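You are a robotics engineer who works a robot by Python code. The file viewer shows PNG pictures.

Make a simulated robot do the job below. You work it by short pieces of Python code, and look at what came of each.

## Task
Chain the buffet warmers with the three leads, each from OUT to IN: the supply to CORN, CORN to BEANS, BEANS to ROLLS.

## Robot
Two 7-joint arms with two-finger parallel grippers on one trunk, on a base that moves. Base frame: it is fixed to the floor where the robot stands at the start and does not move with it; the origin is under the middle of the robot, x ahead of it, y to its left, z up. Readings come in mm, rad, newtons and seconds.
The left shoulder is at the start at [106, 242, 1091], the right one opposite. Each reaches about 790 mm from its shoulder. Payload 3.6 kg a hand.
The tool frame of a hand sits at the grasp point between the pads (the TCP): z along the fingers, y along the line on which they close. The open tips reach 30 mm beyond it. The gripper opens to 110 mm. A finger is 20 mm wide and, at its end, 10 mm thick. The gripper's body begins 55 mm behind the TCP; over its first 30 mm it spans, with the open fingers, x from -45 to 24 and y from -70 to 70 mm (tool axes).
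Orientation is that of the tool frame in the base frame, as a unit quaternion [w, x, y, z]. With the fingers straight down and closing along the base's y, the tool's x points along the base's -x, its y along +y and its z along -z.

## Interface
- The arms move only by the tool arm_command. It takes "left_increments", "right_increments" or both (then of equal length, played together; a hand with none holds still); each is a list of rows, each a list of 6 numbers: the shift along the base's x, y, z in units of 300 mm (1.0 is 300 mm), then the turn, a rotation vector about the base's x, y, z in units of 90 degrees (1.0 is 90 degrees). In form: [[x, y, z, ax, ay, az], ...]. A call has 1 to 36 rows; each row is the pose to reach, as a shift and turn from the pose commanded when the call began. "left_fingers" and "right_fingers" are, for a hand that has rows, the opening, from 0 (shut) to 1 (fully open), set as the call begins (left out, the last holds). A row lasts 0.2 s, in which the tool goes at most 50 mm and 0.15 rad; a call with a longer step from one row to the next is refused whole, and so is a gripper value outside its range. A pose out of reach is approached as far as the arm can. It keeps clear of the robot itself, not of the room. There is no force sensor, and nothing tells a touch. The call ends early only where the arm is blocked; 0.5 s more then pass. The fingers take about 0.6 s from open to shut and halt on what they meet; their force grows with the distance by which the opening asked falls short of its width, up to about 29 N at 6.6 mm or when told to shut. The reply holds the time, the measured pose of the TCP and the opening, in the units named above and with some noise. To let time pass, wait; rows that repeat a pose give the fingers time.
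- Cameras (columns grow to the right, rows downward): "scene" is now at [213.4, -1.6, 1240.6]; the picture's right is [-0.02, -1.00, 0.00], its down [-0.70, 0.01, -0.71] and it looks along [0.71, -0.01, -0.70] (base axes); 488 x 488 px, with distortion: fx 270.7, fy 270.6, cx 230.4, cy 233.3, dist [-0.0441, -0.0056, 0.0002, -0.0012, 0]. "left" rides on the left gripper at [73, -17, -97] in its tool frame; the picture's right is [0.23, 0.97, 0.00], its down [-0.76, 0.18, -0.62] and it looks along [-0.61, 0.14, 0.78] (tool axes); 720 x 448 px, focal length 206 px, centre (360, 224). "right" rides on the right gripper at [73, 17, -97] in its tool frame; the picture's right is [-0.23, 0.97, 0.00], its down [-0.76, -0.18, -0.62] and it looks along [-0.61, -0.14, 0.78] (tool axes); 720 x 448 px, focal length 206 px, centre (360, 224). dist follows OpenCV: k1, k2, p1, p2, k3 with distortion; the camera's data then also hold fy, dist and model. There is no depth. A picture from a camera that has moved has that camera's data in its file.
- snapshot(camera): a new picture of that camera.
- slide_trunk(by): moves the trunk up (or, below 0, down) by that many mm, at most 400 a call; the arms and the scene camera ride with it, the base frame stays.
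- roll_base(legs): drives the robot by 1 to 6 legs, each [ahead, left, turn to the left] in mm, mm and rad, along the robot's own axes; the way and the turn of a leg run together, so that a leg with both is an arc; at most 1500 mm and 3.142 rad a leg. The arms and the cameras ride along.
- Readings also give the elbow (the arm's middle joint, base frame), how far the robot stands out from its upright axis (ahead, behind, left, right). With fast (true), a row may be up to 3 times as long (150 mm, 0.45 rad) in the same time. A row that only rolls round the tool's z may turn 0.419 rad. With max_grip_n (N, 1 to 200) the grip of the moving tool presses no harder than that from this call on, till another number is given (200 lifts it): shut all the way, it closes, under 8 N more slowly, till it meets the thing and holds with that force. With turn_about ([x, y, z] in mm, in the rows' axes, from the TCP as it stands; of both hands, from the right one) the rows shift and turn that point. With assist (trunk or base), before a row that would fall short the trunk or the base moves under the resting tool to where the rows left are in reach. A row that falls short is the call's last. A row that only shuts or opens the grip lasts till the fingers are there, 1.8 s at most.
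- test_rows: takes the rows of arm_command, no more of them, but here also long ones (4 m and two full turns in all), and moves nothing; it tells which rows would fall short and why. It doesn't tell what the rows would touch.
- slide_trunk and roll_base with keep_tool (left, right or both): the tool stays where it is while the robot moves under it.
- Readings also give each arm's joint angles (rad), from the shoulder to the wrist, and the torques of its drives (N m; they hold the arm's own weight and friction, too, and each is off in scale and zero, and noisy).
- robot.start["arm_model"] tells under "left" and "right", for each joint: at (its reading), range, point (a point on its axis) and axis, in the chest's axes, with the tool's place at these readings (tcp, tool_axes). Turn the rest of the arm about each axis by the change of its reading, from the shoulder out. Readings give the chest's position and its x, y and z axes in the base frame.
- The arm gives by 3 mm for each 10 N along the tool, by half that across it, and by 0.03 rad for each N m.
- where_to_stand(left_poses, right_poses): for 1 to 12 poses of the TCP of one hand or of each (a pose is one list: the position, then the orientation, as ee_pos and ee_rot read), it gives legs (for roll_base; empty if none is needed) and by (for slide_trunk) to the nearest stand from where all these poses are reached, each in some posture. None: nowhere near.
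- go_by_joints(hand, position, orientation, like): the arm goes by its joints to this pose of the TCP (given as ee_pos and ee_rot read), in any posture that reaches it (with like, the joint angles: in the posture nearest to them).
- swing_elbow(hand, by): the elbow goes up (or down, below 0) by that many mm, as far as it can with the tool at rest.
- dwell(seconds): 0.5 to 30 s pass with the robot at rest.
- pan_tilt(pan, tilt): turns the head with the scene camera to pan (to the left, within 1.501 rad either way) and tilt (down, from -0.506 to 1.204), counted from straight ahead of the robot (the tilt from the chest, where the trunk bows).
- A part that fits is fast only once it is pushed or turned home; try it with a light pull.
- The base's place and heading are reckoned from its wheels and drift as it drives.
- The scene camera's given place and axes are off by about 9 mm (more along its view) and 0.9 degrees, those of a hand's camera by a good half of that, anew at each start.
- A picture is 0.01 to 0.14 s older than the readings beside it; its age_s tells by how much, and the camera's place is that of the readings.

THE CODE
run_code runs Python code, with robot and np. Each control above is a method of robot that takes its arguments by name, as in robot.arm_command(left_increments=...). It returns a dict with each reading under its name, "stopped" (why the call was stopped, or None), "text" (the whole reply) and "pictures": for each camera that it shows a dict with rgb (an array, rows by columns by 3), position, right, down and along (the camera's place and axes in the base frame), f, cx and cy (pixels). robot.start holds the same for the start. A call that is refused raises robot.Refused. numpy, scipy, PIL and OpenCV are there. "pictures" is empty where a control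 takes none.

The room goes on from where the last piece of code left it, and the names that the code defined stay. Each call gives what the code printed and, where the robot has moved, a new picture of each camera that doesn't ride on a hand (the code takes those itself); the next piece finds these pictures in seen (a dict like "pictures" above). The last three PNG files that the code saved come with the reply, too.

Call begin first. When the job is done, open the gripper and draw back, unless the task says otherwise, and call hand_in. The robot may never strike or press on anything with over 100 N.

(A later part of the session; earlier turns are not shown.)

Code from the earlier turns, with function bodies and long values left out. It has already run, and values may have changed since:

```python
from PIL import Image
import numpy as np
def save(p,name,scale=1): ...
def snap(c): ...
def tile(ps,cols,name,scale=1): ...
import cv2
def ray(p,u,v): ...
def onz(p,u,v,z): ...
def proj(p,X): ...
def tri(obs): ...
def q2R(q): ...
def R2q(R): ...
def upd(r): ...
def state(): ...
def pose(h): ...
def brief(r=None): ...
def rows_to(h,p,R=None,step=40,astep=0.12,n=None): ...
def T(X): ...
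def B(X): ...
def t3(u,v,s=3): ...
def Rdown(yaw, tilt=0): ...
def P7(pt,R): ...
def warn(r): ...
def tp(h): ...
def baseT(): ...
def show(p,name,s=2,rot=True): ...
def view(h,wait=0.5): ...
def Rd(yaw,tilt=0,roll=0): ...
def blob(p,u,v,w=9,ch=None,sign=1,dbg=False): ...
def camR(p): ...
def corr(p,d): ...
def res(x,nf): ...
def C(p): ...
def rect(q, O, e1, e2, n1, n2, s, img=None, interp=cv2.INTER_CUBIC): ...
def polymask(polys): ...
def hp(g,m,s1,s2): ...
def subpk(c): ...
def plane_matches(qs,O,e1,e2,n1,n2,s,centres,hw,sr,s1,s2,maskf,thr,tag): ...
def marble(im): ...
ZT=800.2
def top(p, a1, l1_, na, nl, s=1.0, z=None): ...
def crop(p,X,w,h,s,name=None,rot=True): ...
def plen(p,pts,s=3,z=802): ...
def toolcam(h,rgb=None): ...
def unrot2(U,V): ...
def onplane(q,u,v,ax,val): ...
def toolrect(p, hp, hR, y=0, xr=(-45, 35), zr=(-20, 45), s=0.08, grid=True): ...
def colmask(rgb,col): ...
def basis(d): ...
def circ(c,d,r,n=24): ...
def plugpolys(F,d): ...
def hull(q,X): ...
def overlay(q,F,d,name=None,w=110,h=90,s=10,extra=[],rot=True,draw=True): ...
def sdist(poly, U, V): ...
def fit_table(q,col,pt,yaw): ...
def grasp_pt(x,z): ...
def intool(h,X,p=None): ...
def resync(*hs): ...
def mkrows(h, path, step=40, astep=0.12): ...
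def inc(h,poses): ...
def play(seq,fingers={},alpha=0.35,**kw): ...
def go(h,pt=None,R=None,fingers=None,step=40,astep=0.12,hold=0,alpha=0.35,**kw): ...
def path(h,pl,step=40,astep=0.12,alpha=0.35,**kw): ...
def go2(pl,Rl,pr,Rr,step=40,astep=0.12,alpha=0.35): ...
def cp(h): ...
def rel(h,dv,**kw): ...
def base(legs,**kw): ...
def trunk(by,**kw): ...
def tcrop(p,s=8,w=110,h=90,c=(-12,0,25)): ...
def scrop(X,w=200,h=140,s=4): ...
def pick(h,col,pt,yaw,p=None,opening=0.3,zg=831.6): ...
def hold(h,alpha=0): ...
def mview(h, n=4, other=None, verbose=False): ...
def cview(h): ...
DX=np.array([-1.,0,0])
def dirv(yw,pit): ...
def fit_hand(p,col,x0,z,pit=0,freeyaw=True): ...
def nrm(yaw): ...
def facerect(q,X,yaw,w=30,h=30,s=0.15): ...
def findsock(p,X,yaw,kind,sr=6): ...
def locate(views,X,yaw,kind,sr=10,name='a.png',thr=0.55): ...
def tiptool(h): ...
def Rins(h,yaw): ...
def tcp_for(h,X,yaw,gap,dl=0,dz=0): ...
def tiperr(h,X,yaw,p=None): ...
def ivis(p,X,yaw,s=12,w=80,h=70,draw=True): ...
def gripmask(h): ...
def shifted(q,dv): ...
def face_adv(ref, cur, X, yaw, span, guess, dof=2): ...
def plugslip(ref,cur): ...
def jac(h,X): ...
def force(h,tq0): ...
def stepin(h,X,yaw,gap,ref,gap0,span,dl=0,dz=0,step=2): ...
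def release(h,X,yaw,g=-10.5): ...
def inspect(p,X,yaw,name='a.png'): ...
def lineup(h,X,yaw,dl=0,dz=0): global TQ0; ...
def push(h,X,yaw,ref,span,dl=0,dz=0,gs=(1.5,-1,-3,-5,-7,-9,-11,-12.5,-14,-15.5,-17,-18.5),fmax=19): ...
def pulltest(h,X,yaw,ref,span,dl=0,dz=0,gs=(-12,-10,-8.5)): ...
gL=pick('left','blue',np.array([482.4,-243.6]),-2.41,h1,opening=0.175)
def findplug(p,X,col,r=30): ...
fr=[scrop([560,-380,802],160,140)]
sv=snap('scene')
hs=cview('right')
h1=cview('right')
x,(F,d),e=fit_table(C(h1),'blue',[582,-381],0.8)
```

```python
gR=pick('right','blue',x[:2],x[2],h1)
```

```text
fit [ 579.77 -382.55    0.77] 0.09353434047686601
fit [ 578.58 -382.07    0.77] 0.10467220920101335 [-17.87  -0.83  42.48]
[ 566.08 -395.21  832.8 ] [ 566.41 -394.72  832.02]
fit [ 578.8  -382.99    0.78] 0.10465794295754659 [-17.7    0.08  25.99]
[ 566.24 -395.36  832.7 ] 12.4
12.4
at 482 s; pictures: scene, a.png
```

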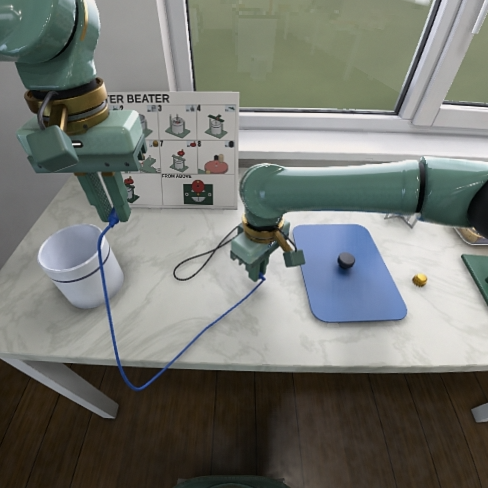

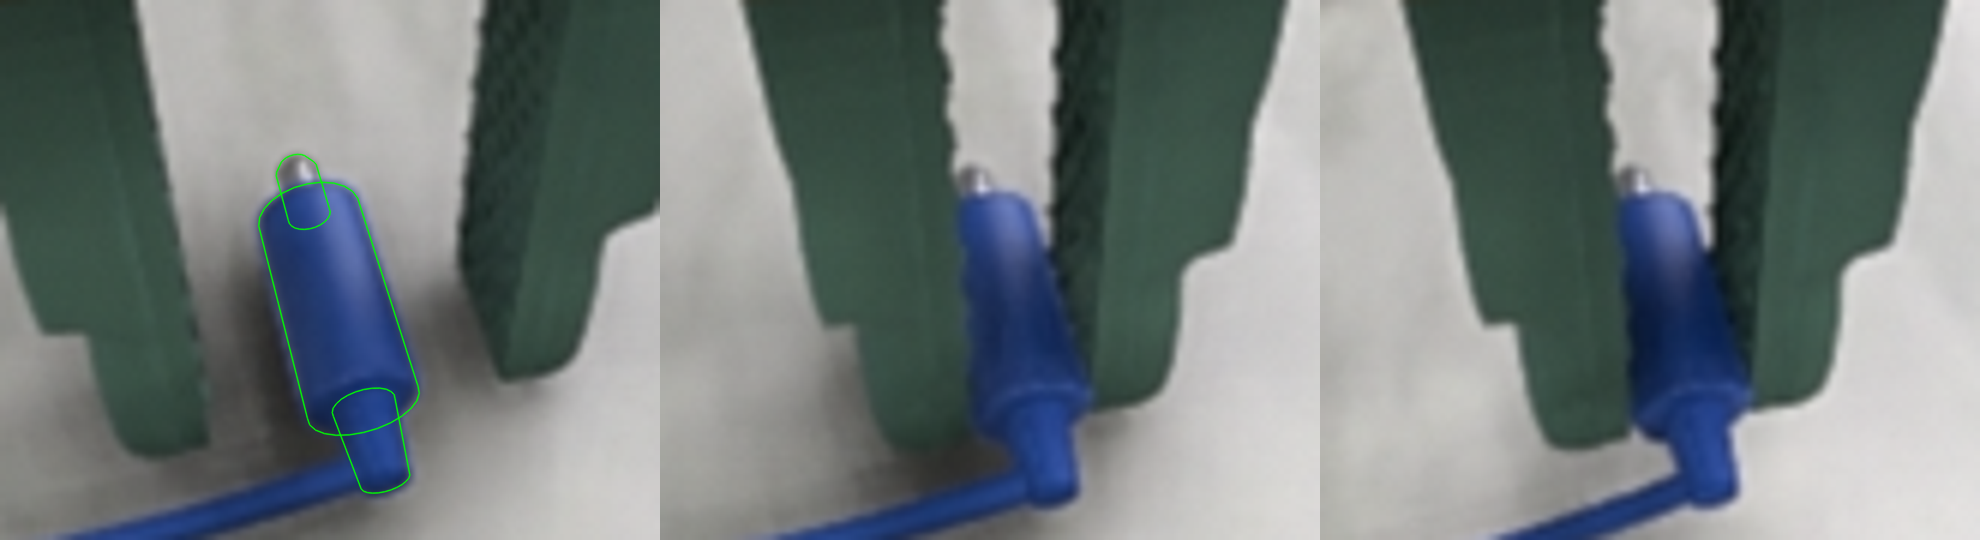

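```python
def sideviews(l0,z=1240,a=480):
    go2([a,l0+85,z],Rd(0),[a+30,l0-120,z],Rd(0),step=15)
    go('right',[a+65,l0-85,z],Rd(1.57,0.6),step=20)
    go('right',[a+65,l0-30,z],Rd(1.57,0.6),step=20)
    sL=cview('right')
    go('right',[a+40,l0-105,z],Rd(0.8,0.3),step=20)
    go('right',[a,l0-85,z],Rd(0),step=20)
    go('left',[a+65,l0+85,z],Rd(-1.57,0.6),step=20)
    go('left',[a+65,l0+30,z],Rd(-1.57,0.6),step=20)
    sR=cview('left')
    go('left',[a+40,l0+105,z],Rd(-0.8,0.3),step=20)
    go('left',[a,l0+115,z],Rd(0),step=20)
    tile([toolrect(sL,*sL['hold']),toolrect(sR,*sR['hold'])],2,'b.png')
    return sL,sR
go('right',[520,-430,1080],Rd(0),step=20)
trunk(130)
sL,sR=sideviews(baseT()[0][1])
PL={'left':(np.array([-16.8,-0.8,24.2]),DX),'right':(np.array([-17.3,-0.6,24.8]),DX)}
tile([overlay(toolcam('left',gL[2]['rgb']),*PL['left'],s=12,w=70,h=76),overlay(toolcam('right',gR[2]['rgb']),*PL['right'],s=12,w=70,h=76)],2,'a.png')
print(plugslip(gL[2],cview('left')),plugslip(gR[2],cview('right')))
```

```text
chest [  83.98 -335.81 1280.6 ]
(np.float64(0.4), np.float64(-0.0), 0.85) (np.float64(-0.7), np.float64(-0.0), 0.69)
at 508 s; pictures: scene, b.png, a.png
```

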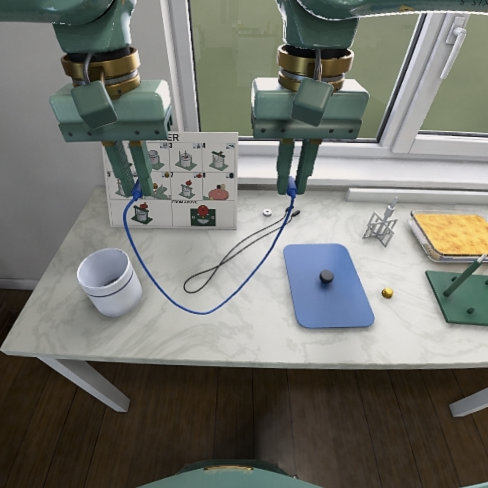

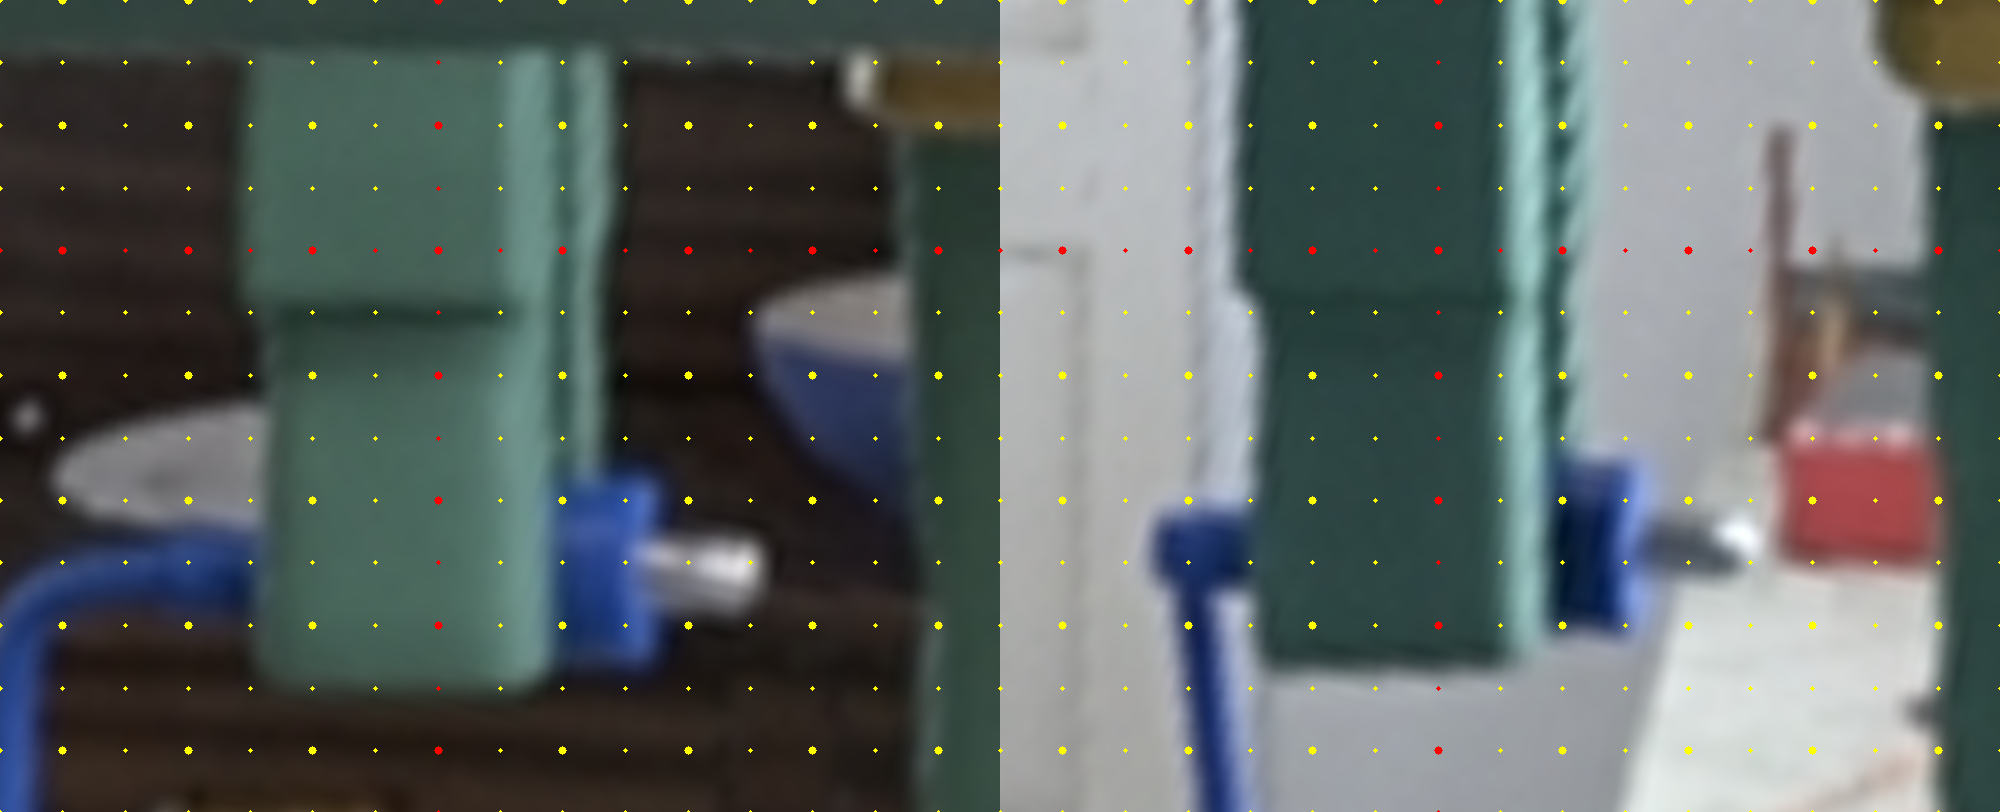

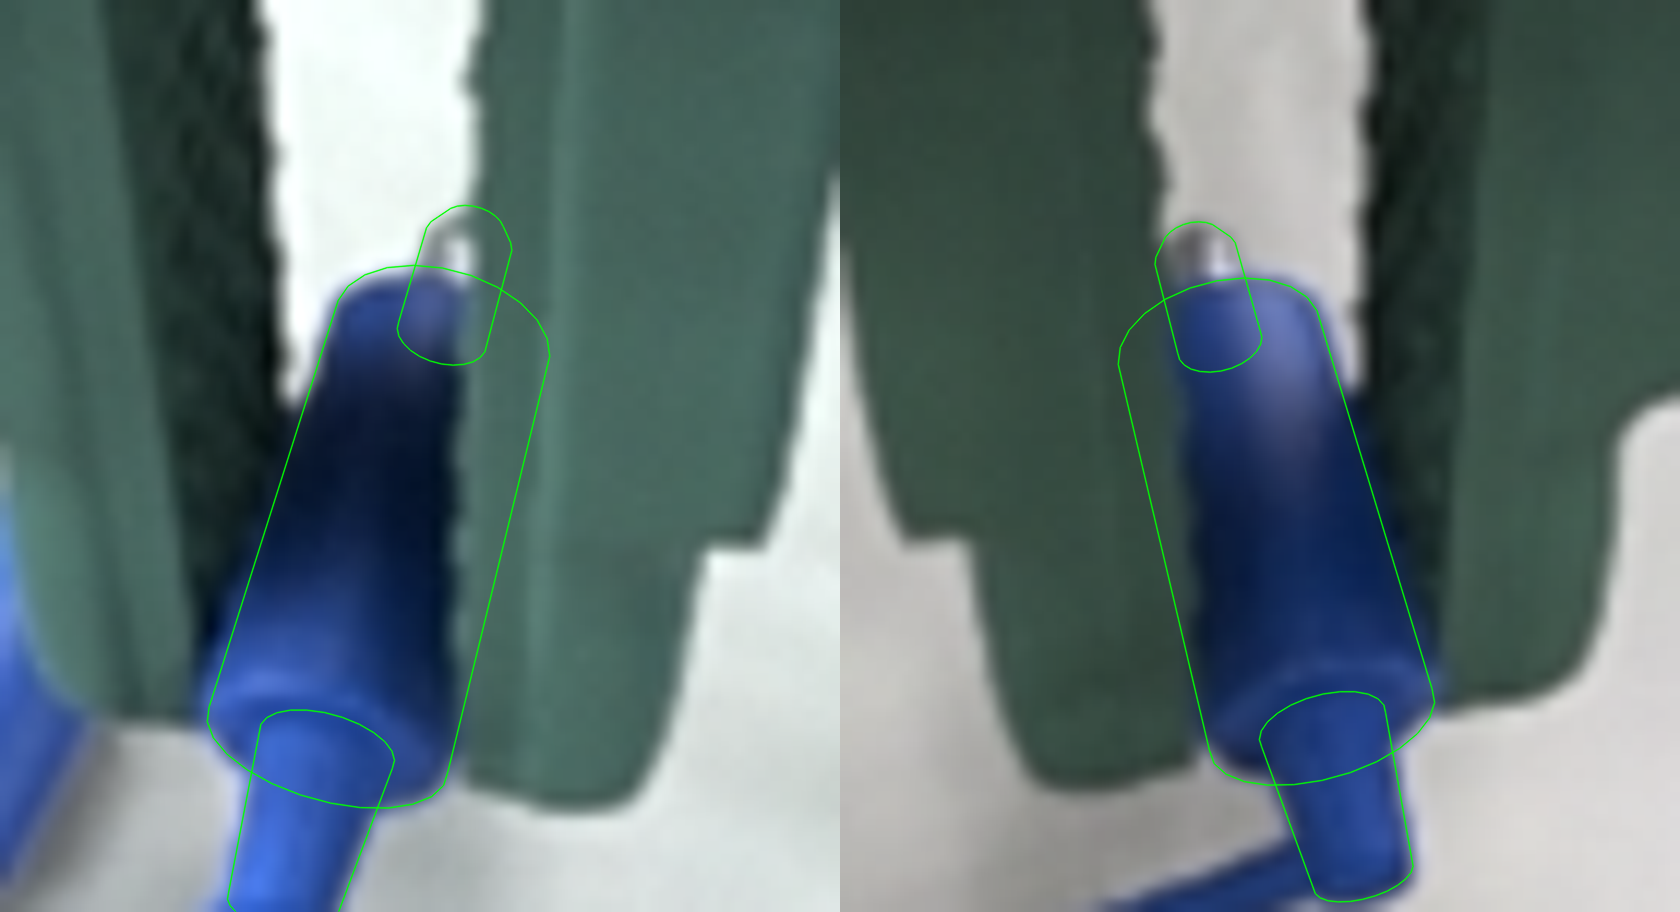

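```python
PL={'left':(np.array([-16.3,-0.7,24.0]),DX),'right':(np.array([-16.8,-0.7,24.0]),DX)}
bl=baseT()[0][1]
go2([440,bl+120,1250],Rd(0),[440,bl-120,1250],Rd(0),step=15)
trunk(50)
base([[0,-1450,0]])
upd(robot.pan_tilt(pan=0,tilt=0.9))
sv=snap('scene');save(sv,'a.png',2.5)
def smap(sv,a1,l1_,na,nl,s,name,z=None):
    im=top(sv,a1,l1_,na,nl,s,z=ZT if z is None else z).copy()
    for a in range(int(a1//100*100),int(a1-na),-100):
        for l in range(int(l1_//100*100),int(l1_-nl),-100):
            c=(int((l1_-l)/s),int((a1-a)/s));cv2.circle(im,c,3,(255,0,255),-1)
            if a%200==0 and l%200==0: cv2.putText(im,f'{a},{l}',(c[0]+4,c[1]-4),0,0.45,(255,0,255),1,cv2.LINE_AA)
    Image.fromarray(im).save(name)
smap(sv,1000,-1350,700,1000,0.7,'b.png');print(tp('left'),tp('right'))
```

```text
chest [  74.24 -335.96 1330.7 ]
base (array([   36.25, -1789.04]), -0.019999999999999962)
[  426.3  -1671.76  1298.8 ] [  420.74 -1910.34  1300.7 ]
at 521 s; pictures: scene, a.png, b.png
```

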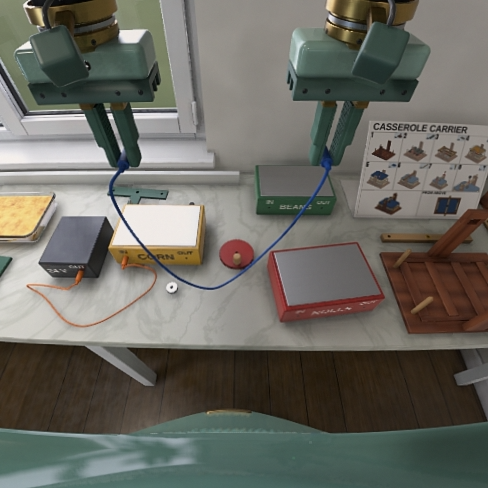

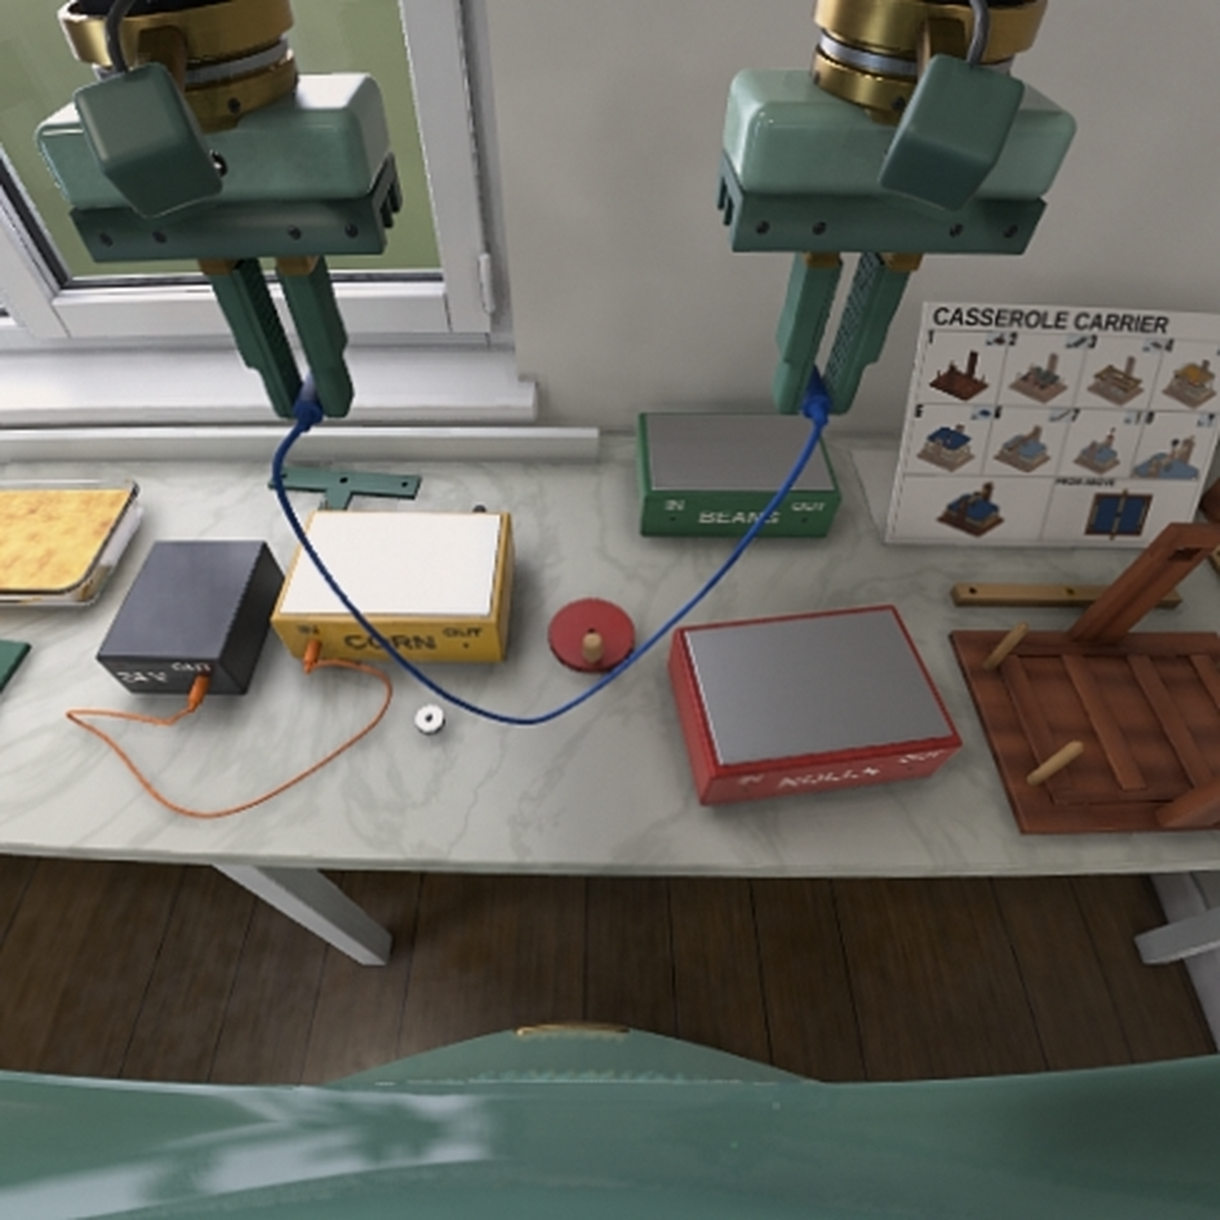

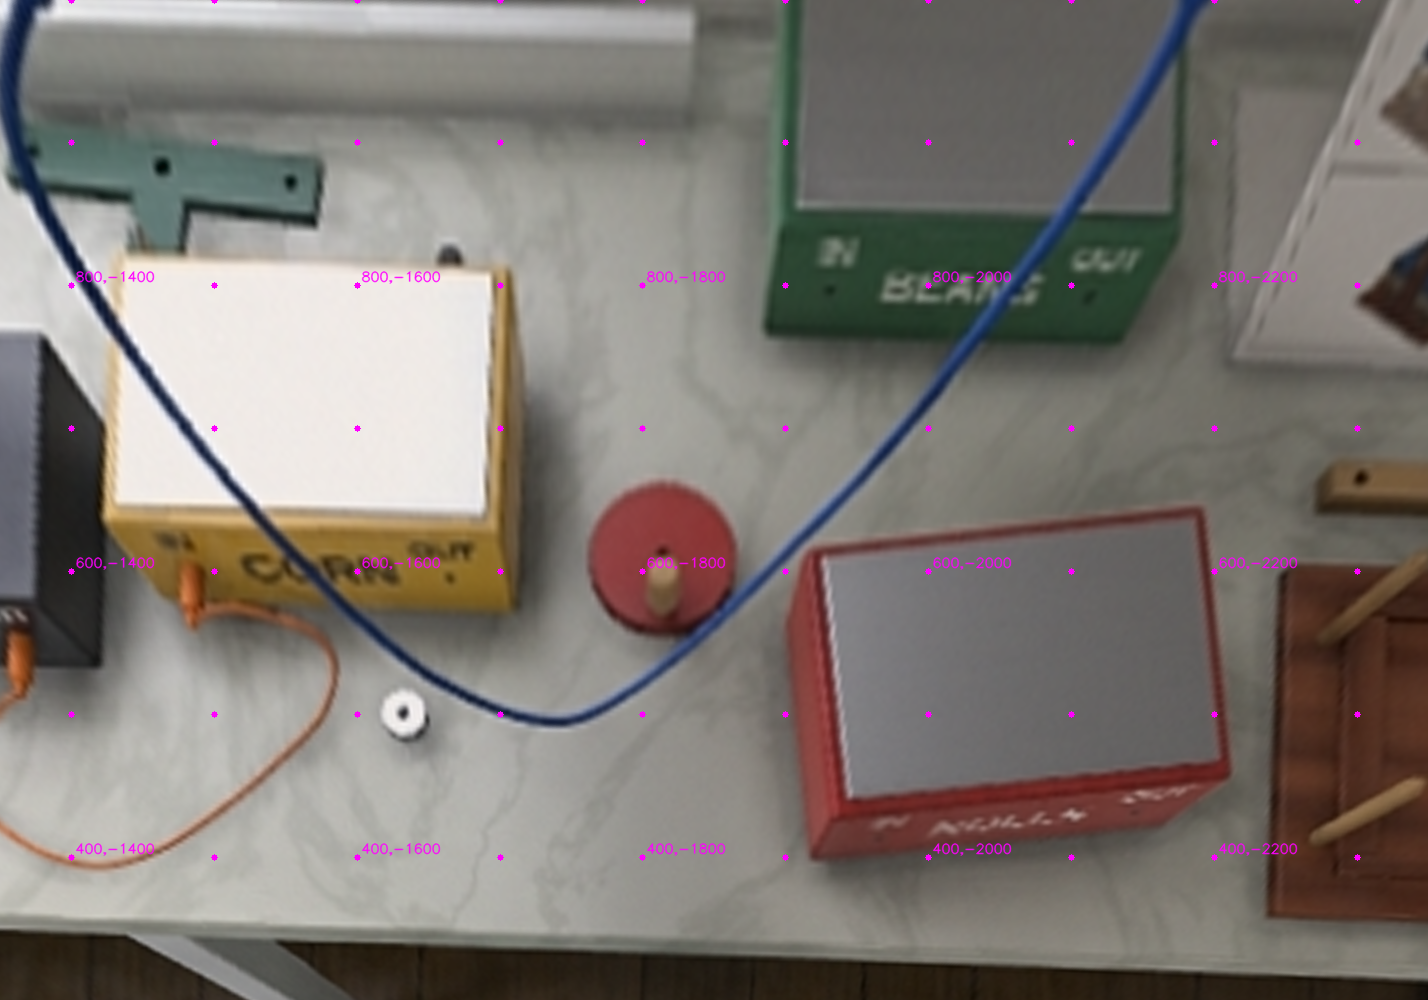

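```python
base([[70,0,-0.012]])
trunk(-100)
go2([530,-1700,1200],Rd(-0.03),[640,-1900,1240],Rd(-0.03),step=12)
go2([520,-1732,1170],Rd(-0.03),[720,-1830,1260],Rd(-0.03),step=12)
upd(robot.pan_tilt(pan=0,tilt=0.85))
trunk(-100)
print(tp('left'),tp('right'));brief()
sv=snap('scene');save(sv,'a.png',2.5)
```

```text
base (array([  108.12, -1785.75]), -0.033999999999999975)
chest [  147.02 -1787.84  1231.5 ]
  !! right hand out of reach, approached as far as the arm can: row 8 (row 8: the arm is stretched; short by 13.0 mm and 0.0 rad)
chest [  179.47 -1790.23  1131.  ]
[  522.61 -1725.2   1077.  ] [  694.1  -1851.41  1151.9 ]
t 533.9 stopped None base [609.1, -1682.1, 0.253]
  left [989.6, -1506.7, 1077.0] [0.001, -0.126, 0.992, 0.0] open 12.6 q [2.482, 0.431, -1.913, 1.95, 2.651, -1.616, 1.817]
  right [1189.8, -1579.2, 1151.9] [-0.001, -0.129, 0.992, -0.002] open 12.4 q [2.166, 0.035, -1.532, 0.805, 2.735, -2.402, 1.724]
at 534 s; pictures: scene, a.png
```

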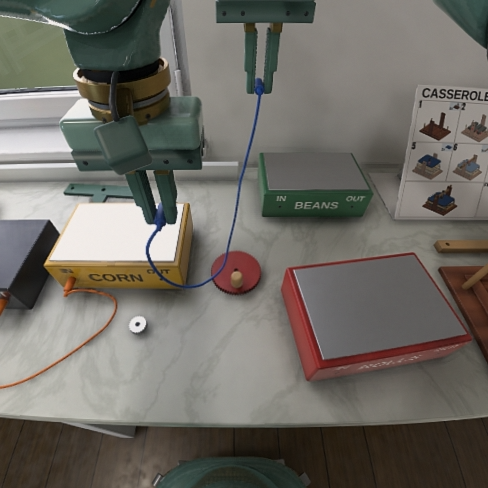

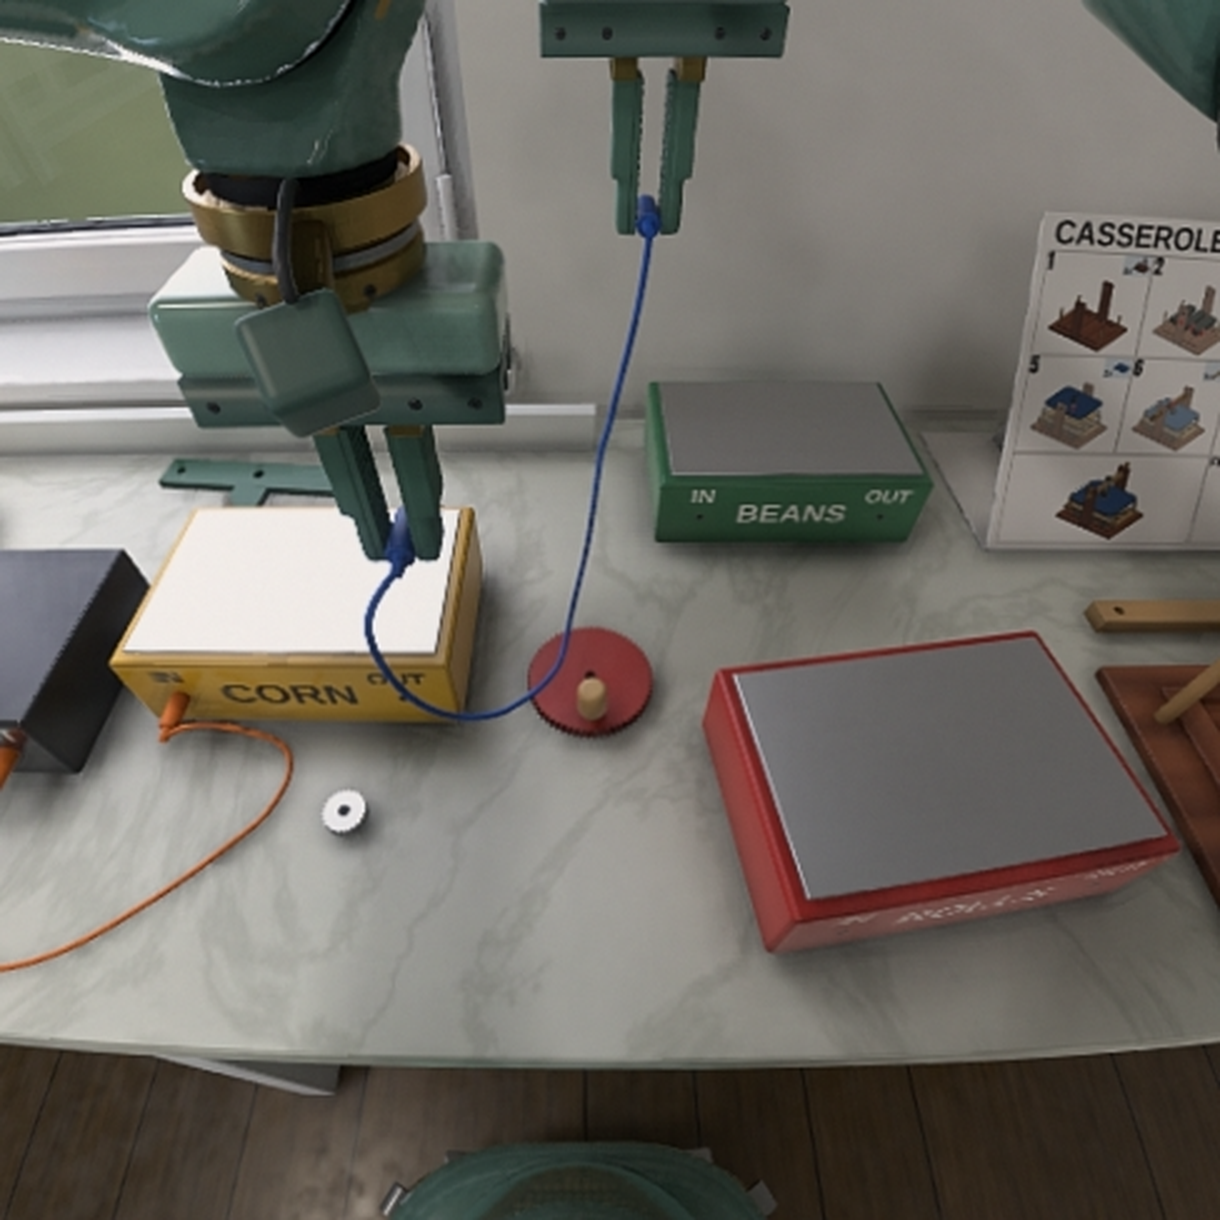

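```python
base([[0,40,0]],keep_tool='left')
trunk(-30)
print(tp('left'),tp('right'))
go2([525,-1735,1060],Rd(-0.03),[700,-1765,1110],Rd(-0.03),step=10)
a=snap('scene')
go2([525,-1735,980],Rd(-0.03),[715,-1750,1040],Rd(-0.03),step=10)
b=snap('scene');print(tp('left'),tp('right'))
tile([a['rgb'],b['rgb']],2,'a.png',1.8);show(cview('right'),'b.png')
```

```text
base (array([  106.47, -1743.66]), -0.03199999999999997)
chest [  193.84 -1751.09  1101.7 ]
[  522.94 -1725.51  1045.7 ] [  695.46 -1812.19  1122.9 ]
[  522.51 -1735.81   980.  ] [  713.54 -1748.09  1039.5 ]
at 542 s; pictures: scene, a.png, b.png
```

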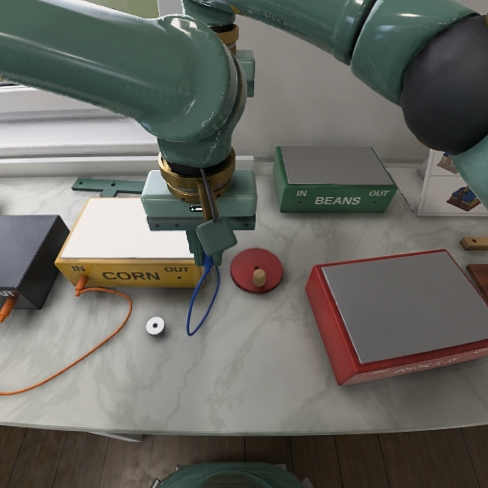

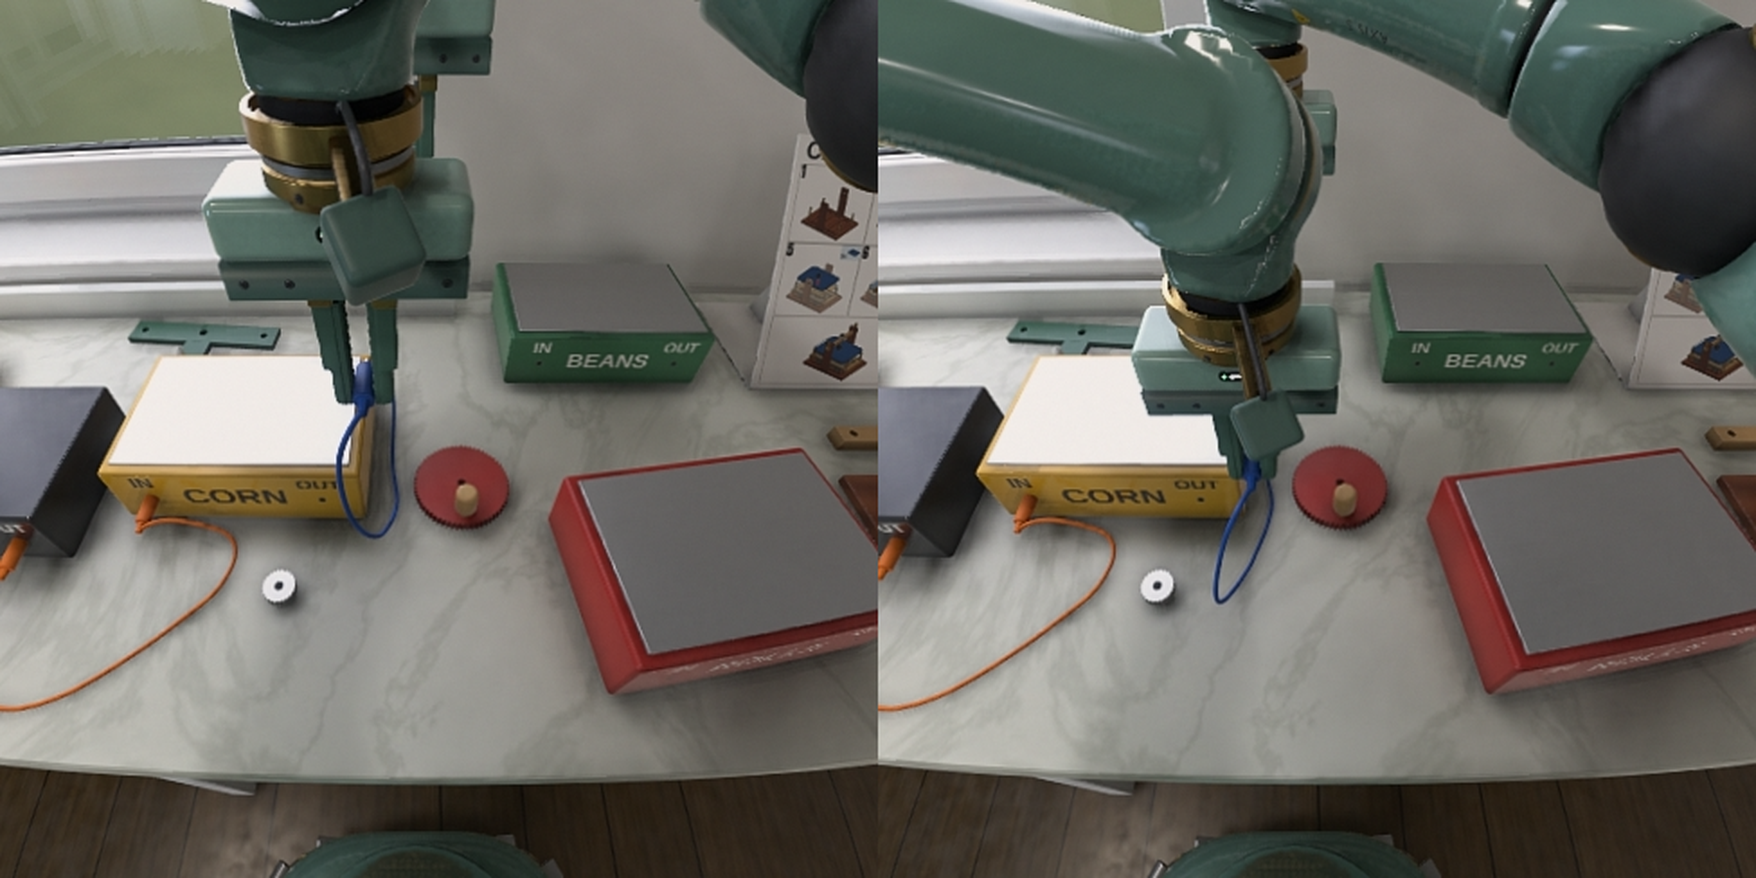

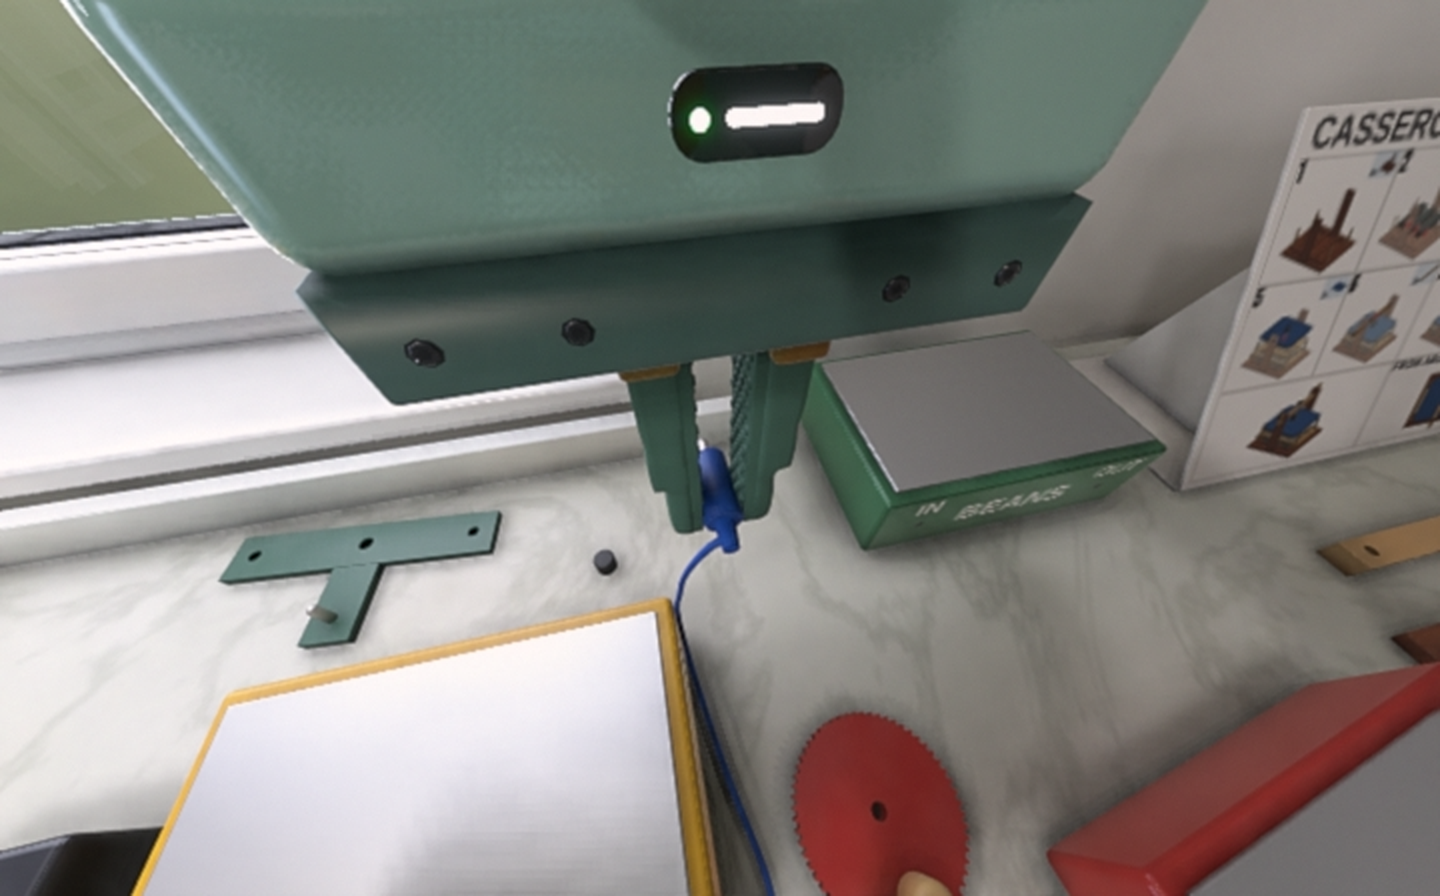

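```python
go('right',[725,-1850,1000],Rd(-0.03),step=10)
s=np.array([572,-1671,840.15]);V=[]
for dv in([-62,-75,90],[-55,-78,50],[-45,-68,26]):
    go('left',s+dv,Rd(-0.04),step=10);V.append(cview('left'))
XO_=locate(V,B(s),-0.05,'disc',sr=14)
show(V[1],'b.png')
tile([top(p,s[0]+30,s[1]+230,70,280,0.25,z=ZT+2) for p in V[:2]],1,'c.png')
```

```text
scores [0.98, 0.98, 0.98] free [  568.62 -1676.03   838.94] with z prior [  567.65 -1676.72   840.14]
[[567.7, -1676.6], [568.0, -1676.6], [567.2, -1676.9]]
at 550 s; pictures: scene, a.png, b.png, c.png
```

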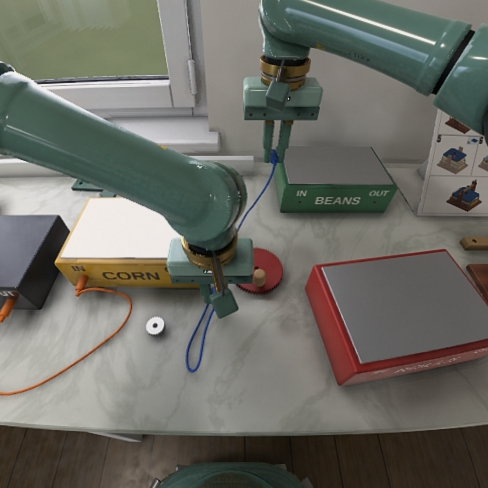

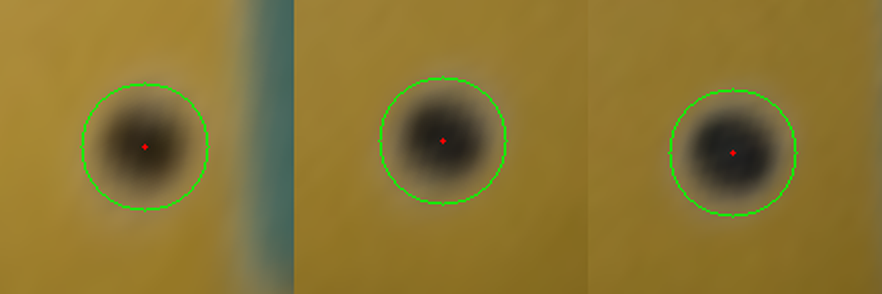

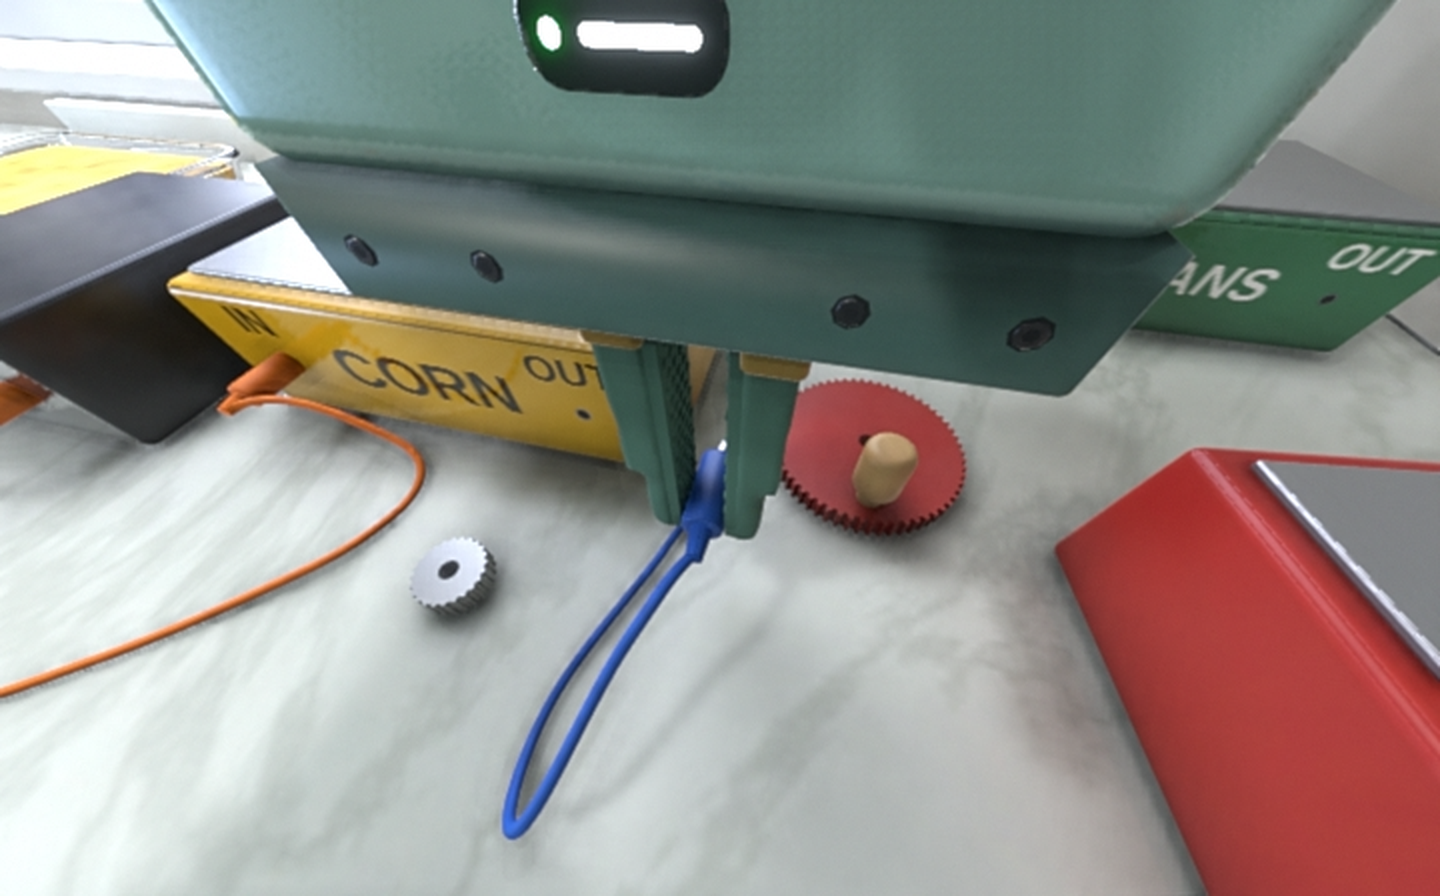

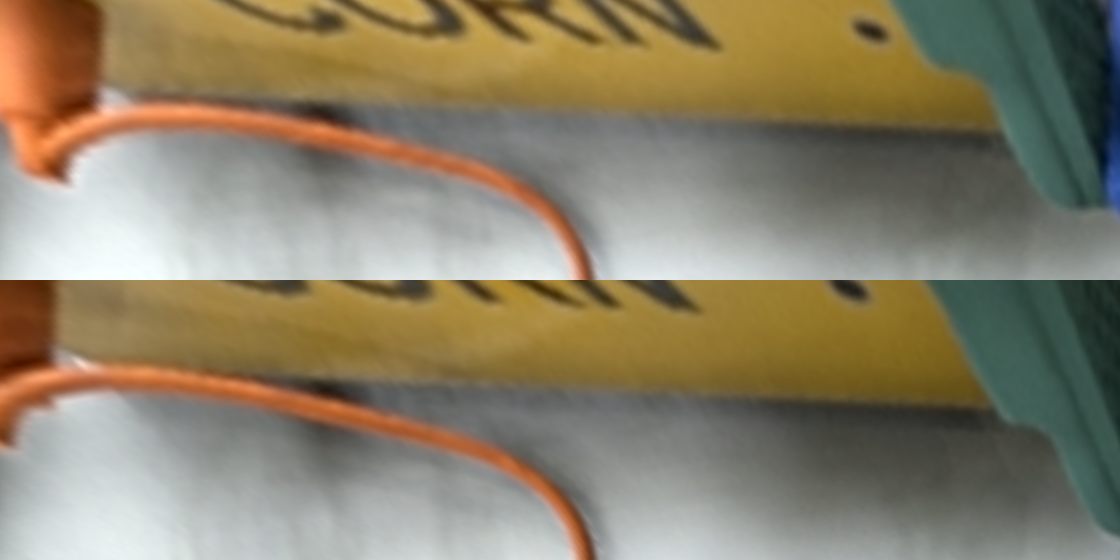

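```python
YO=-0.046
ref=lineup('left',XO_,YO)
```

```text
22 [-23.65   0.17  -0.3 ]
10 [-10.14  -0.17  -0.26]
5 [-4.68 -0.95  0.76]
at 555 s; pictures: scene, a.png, b.png
```

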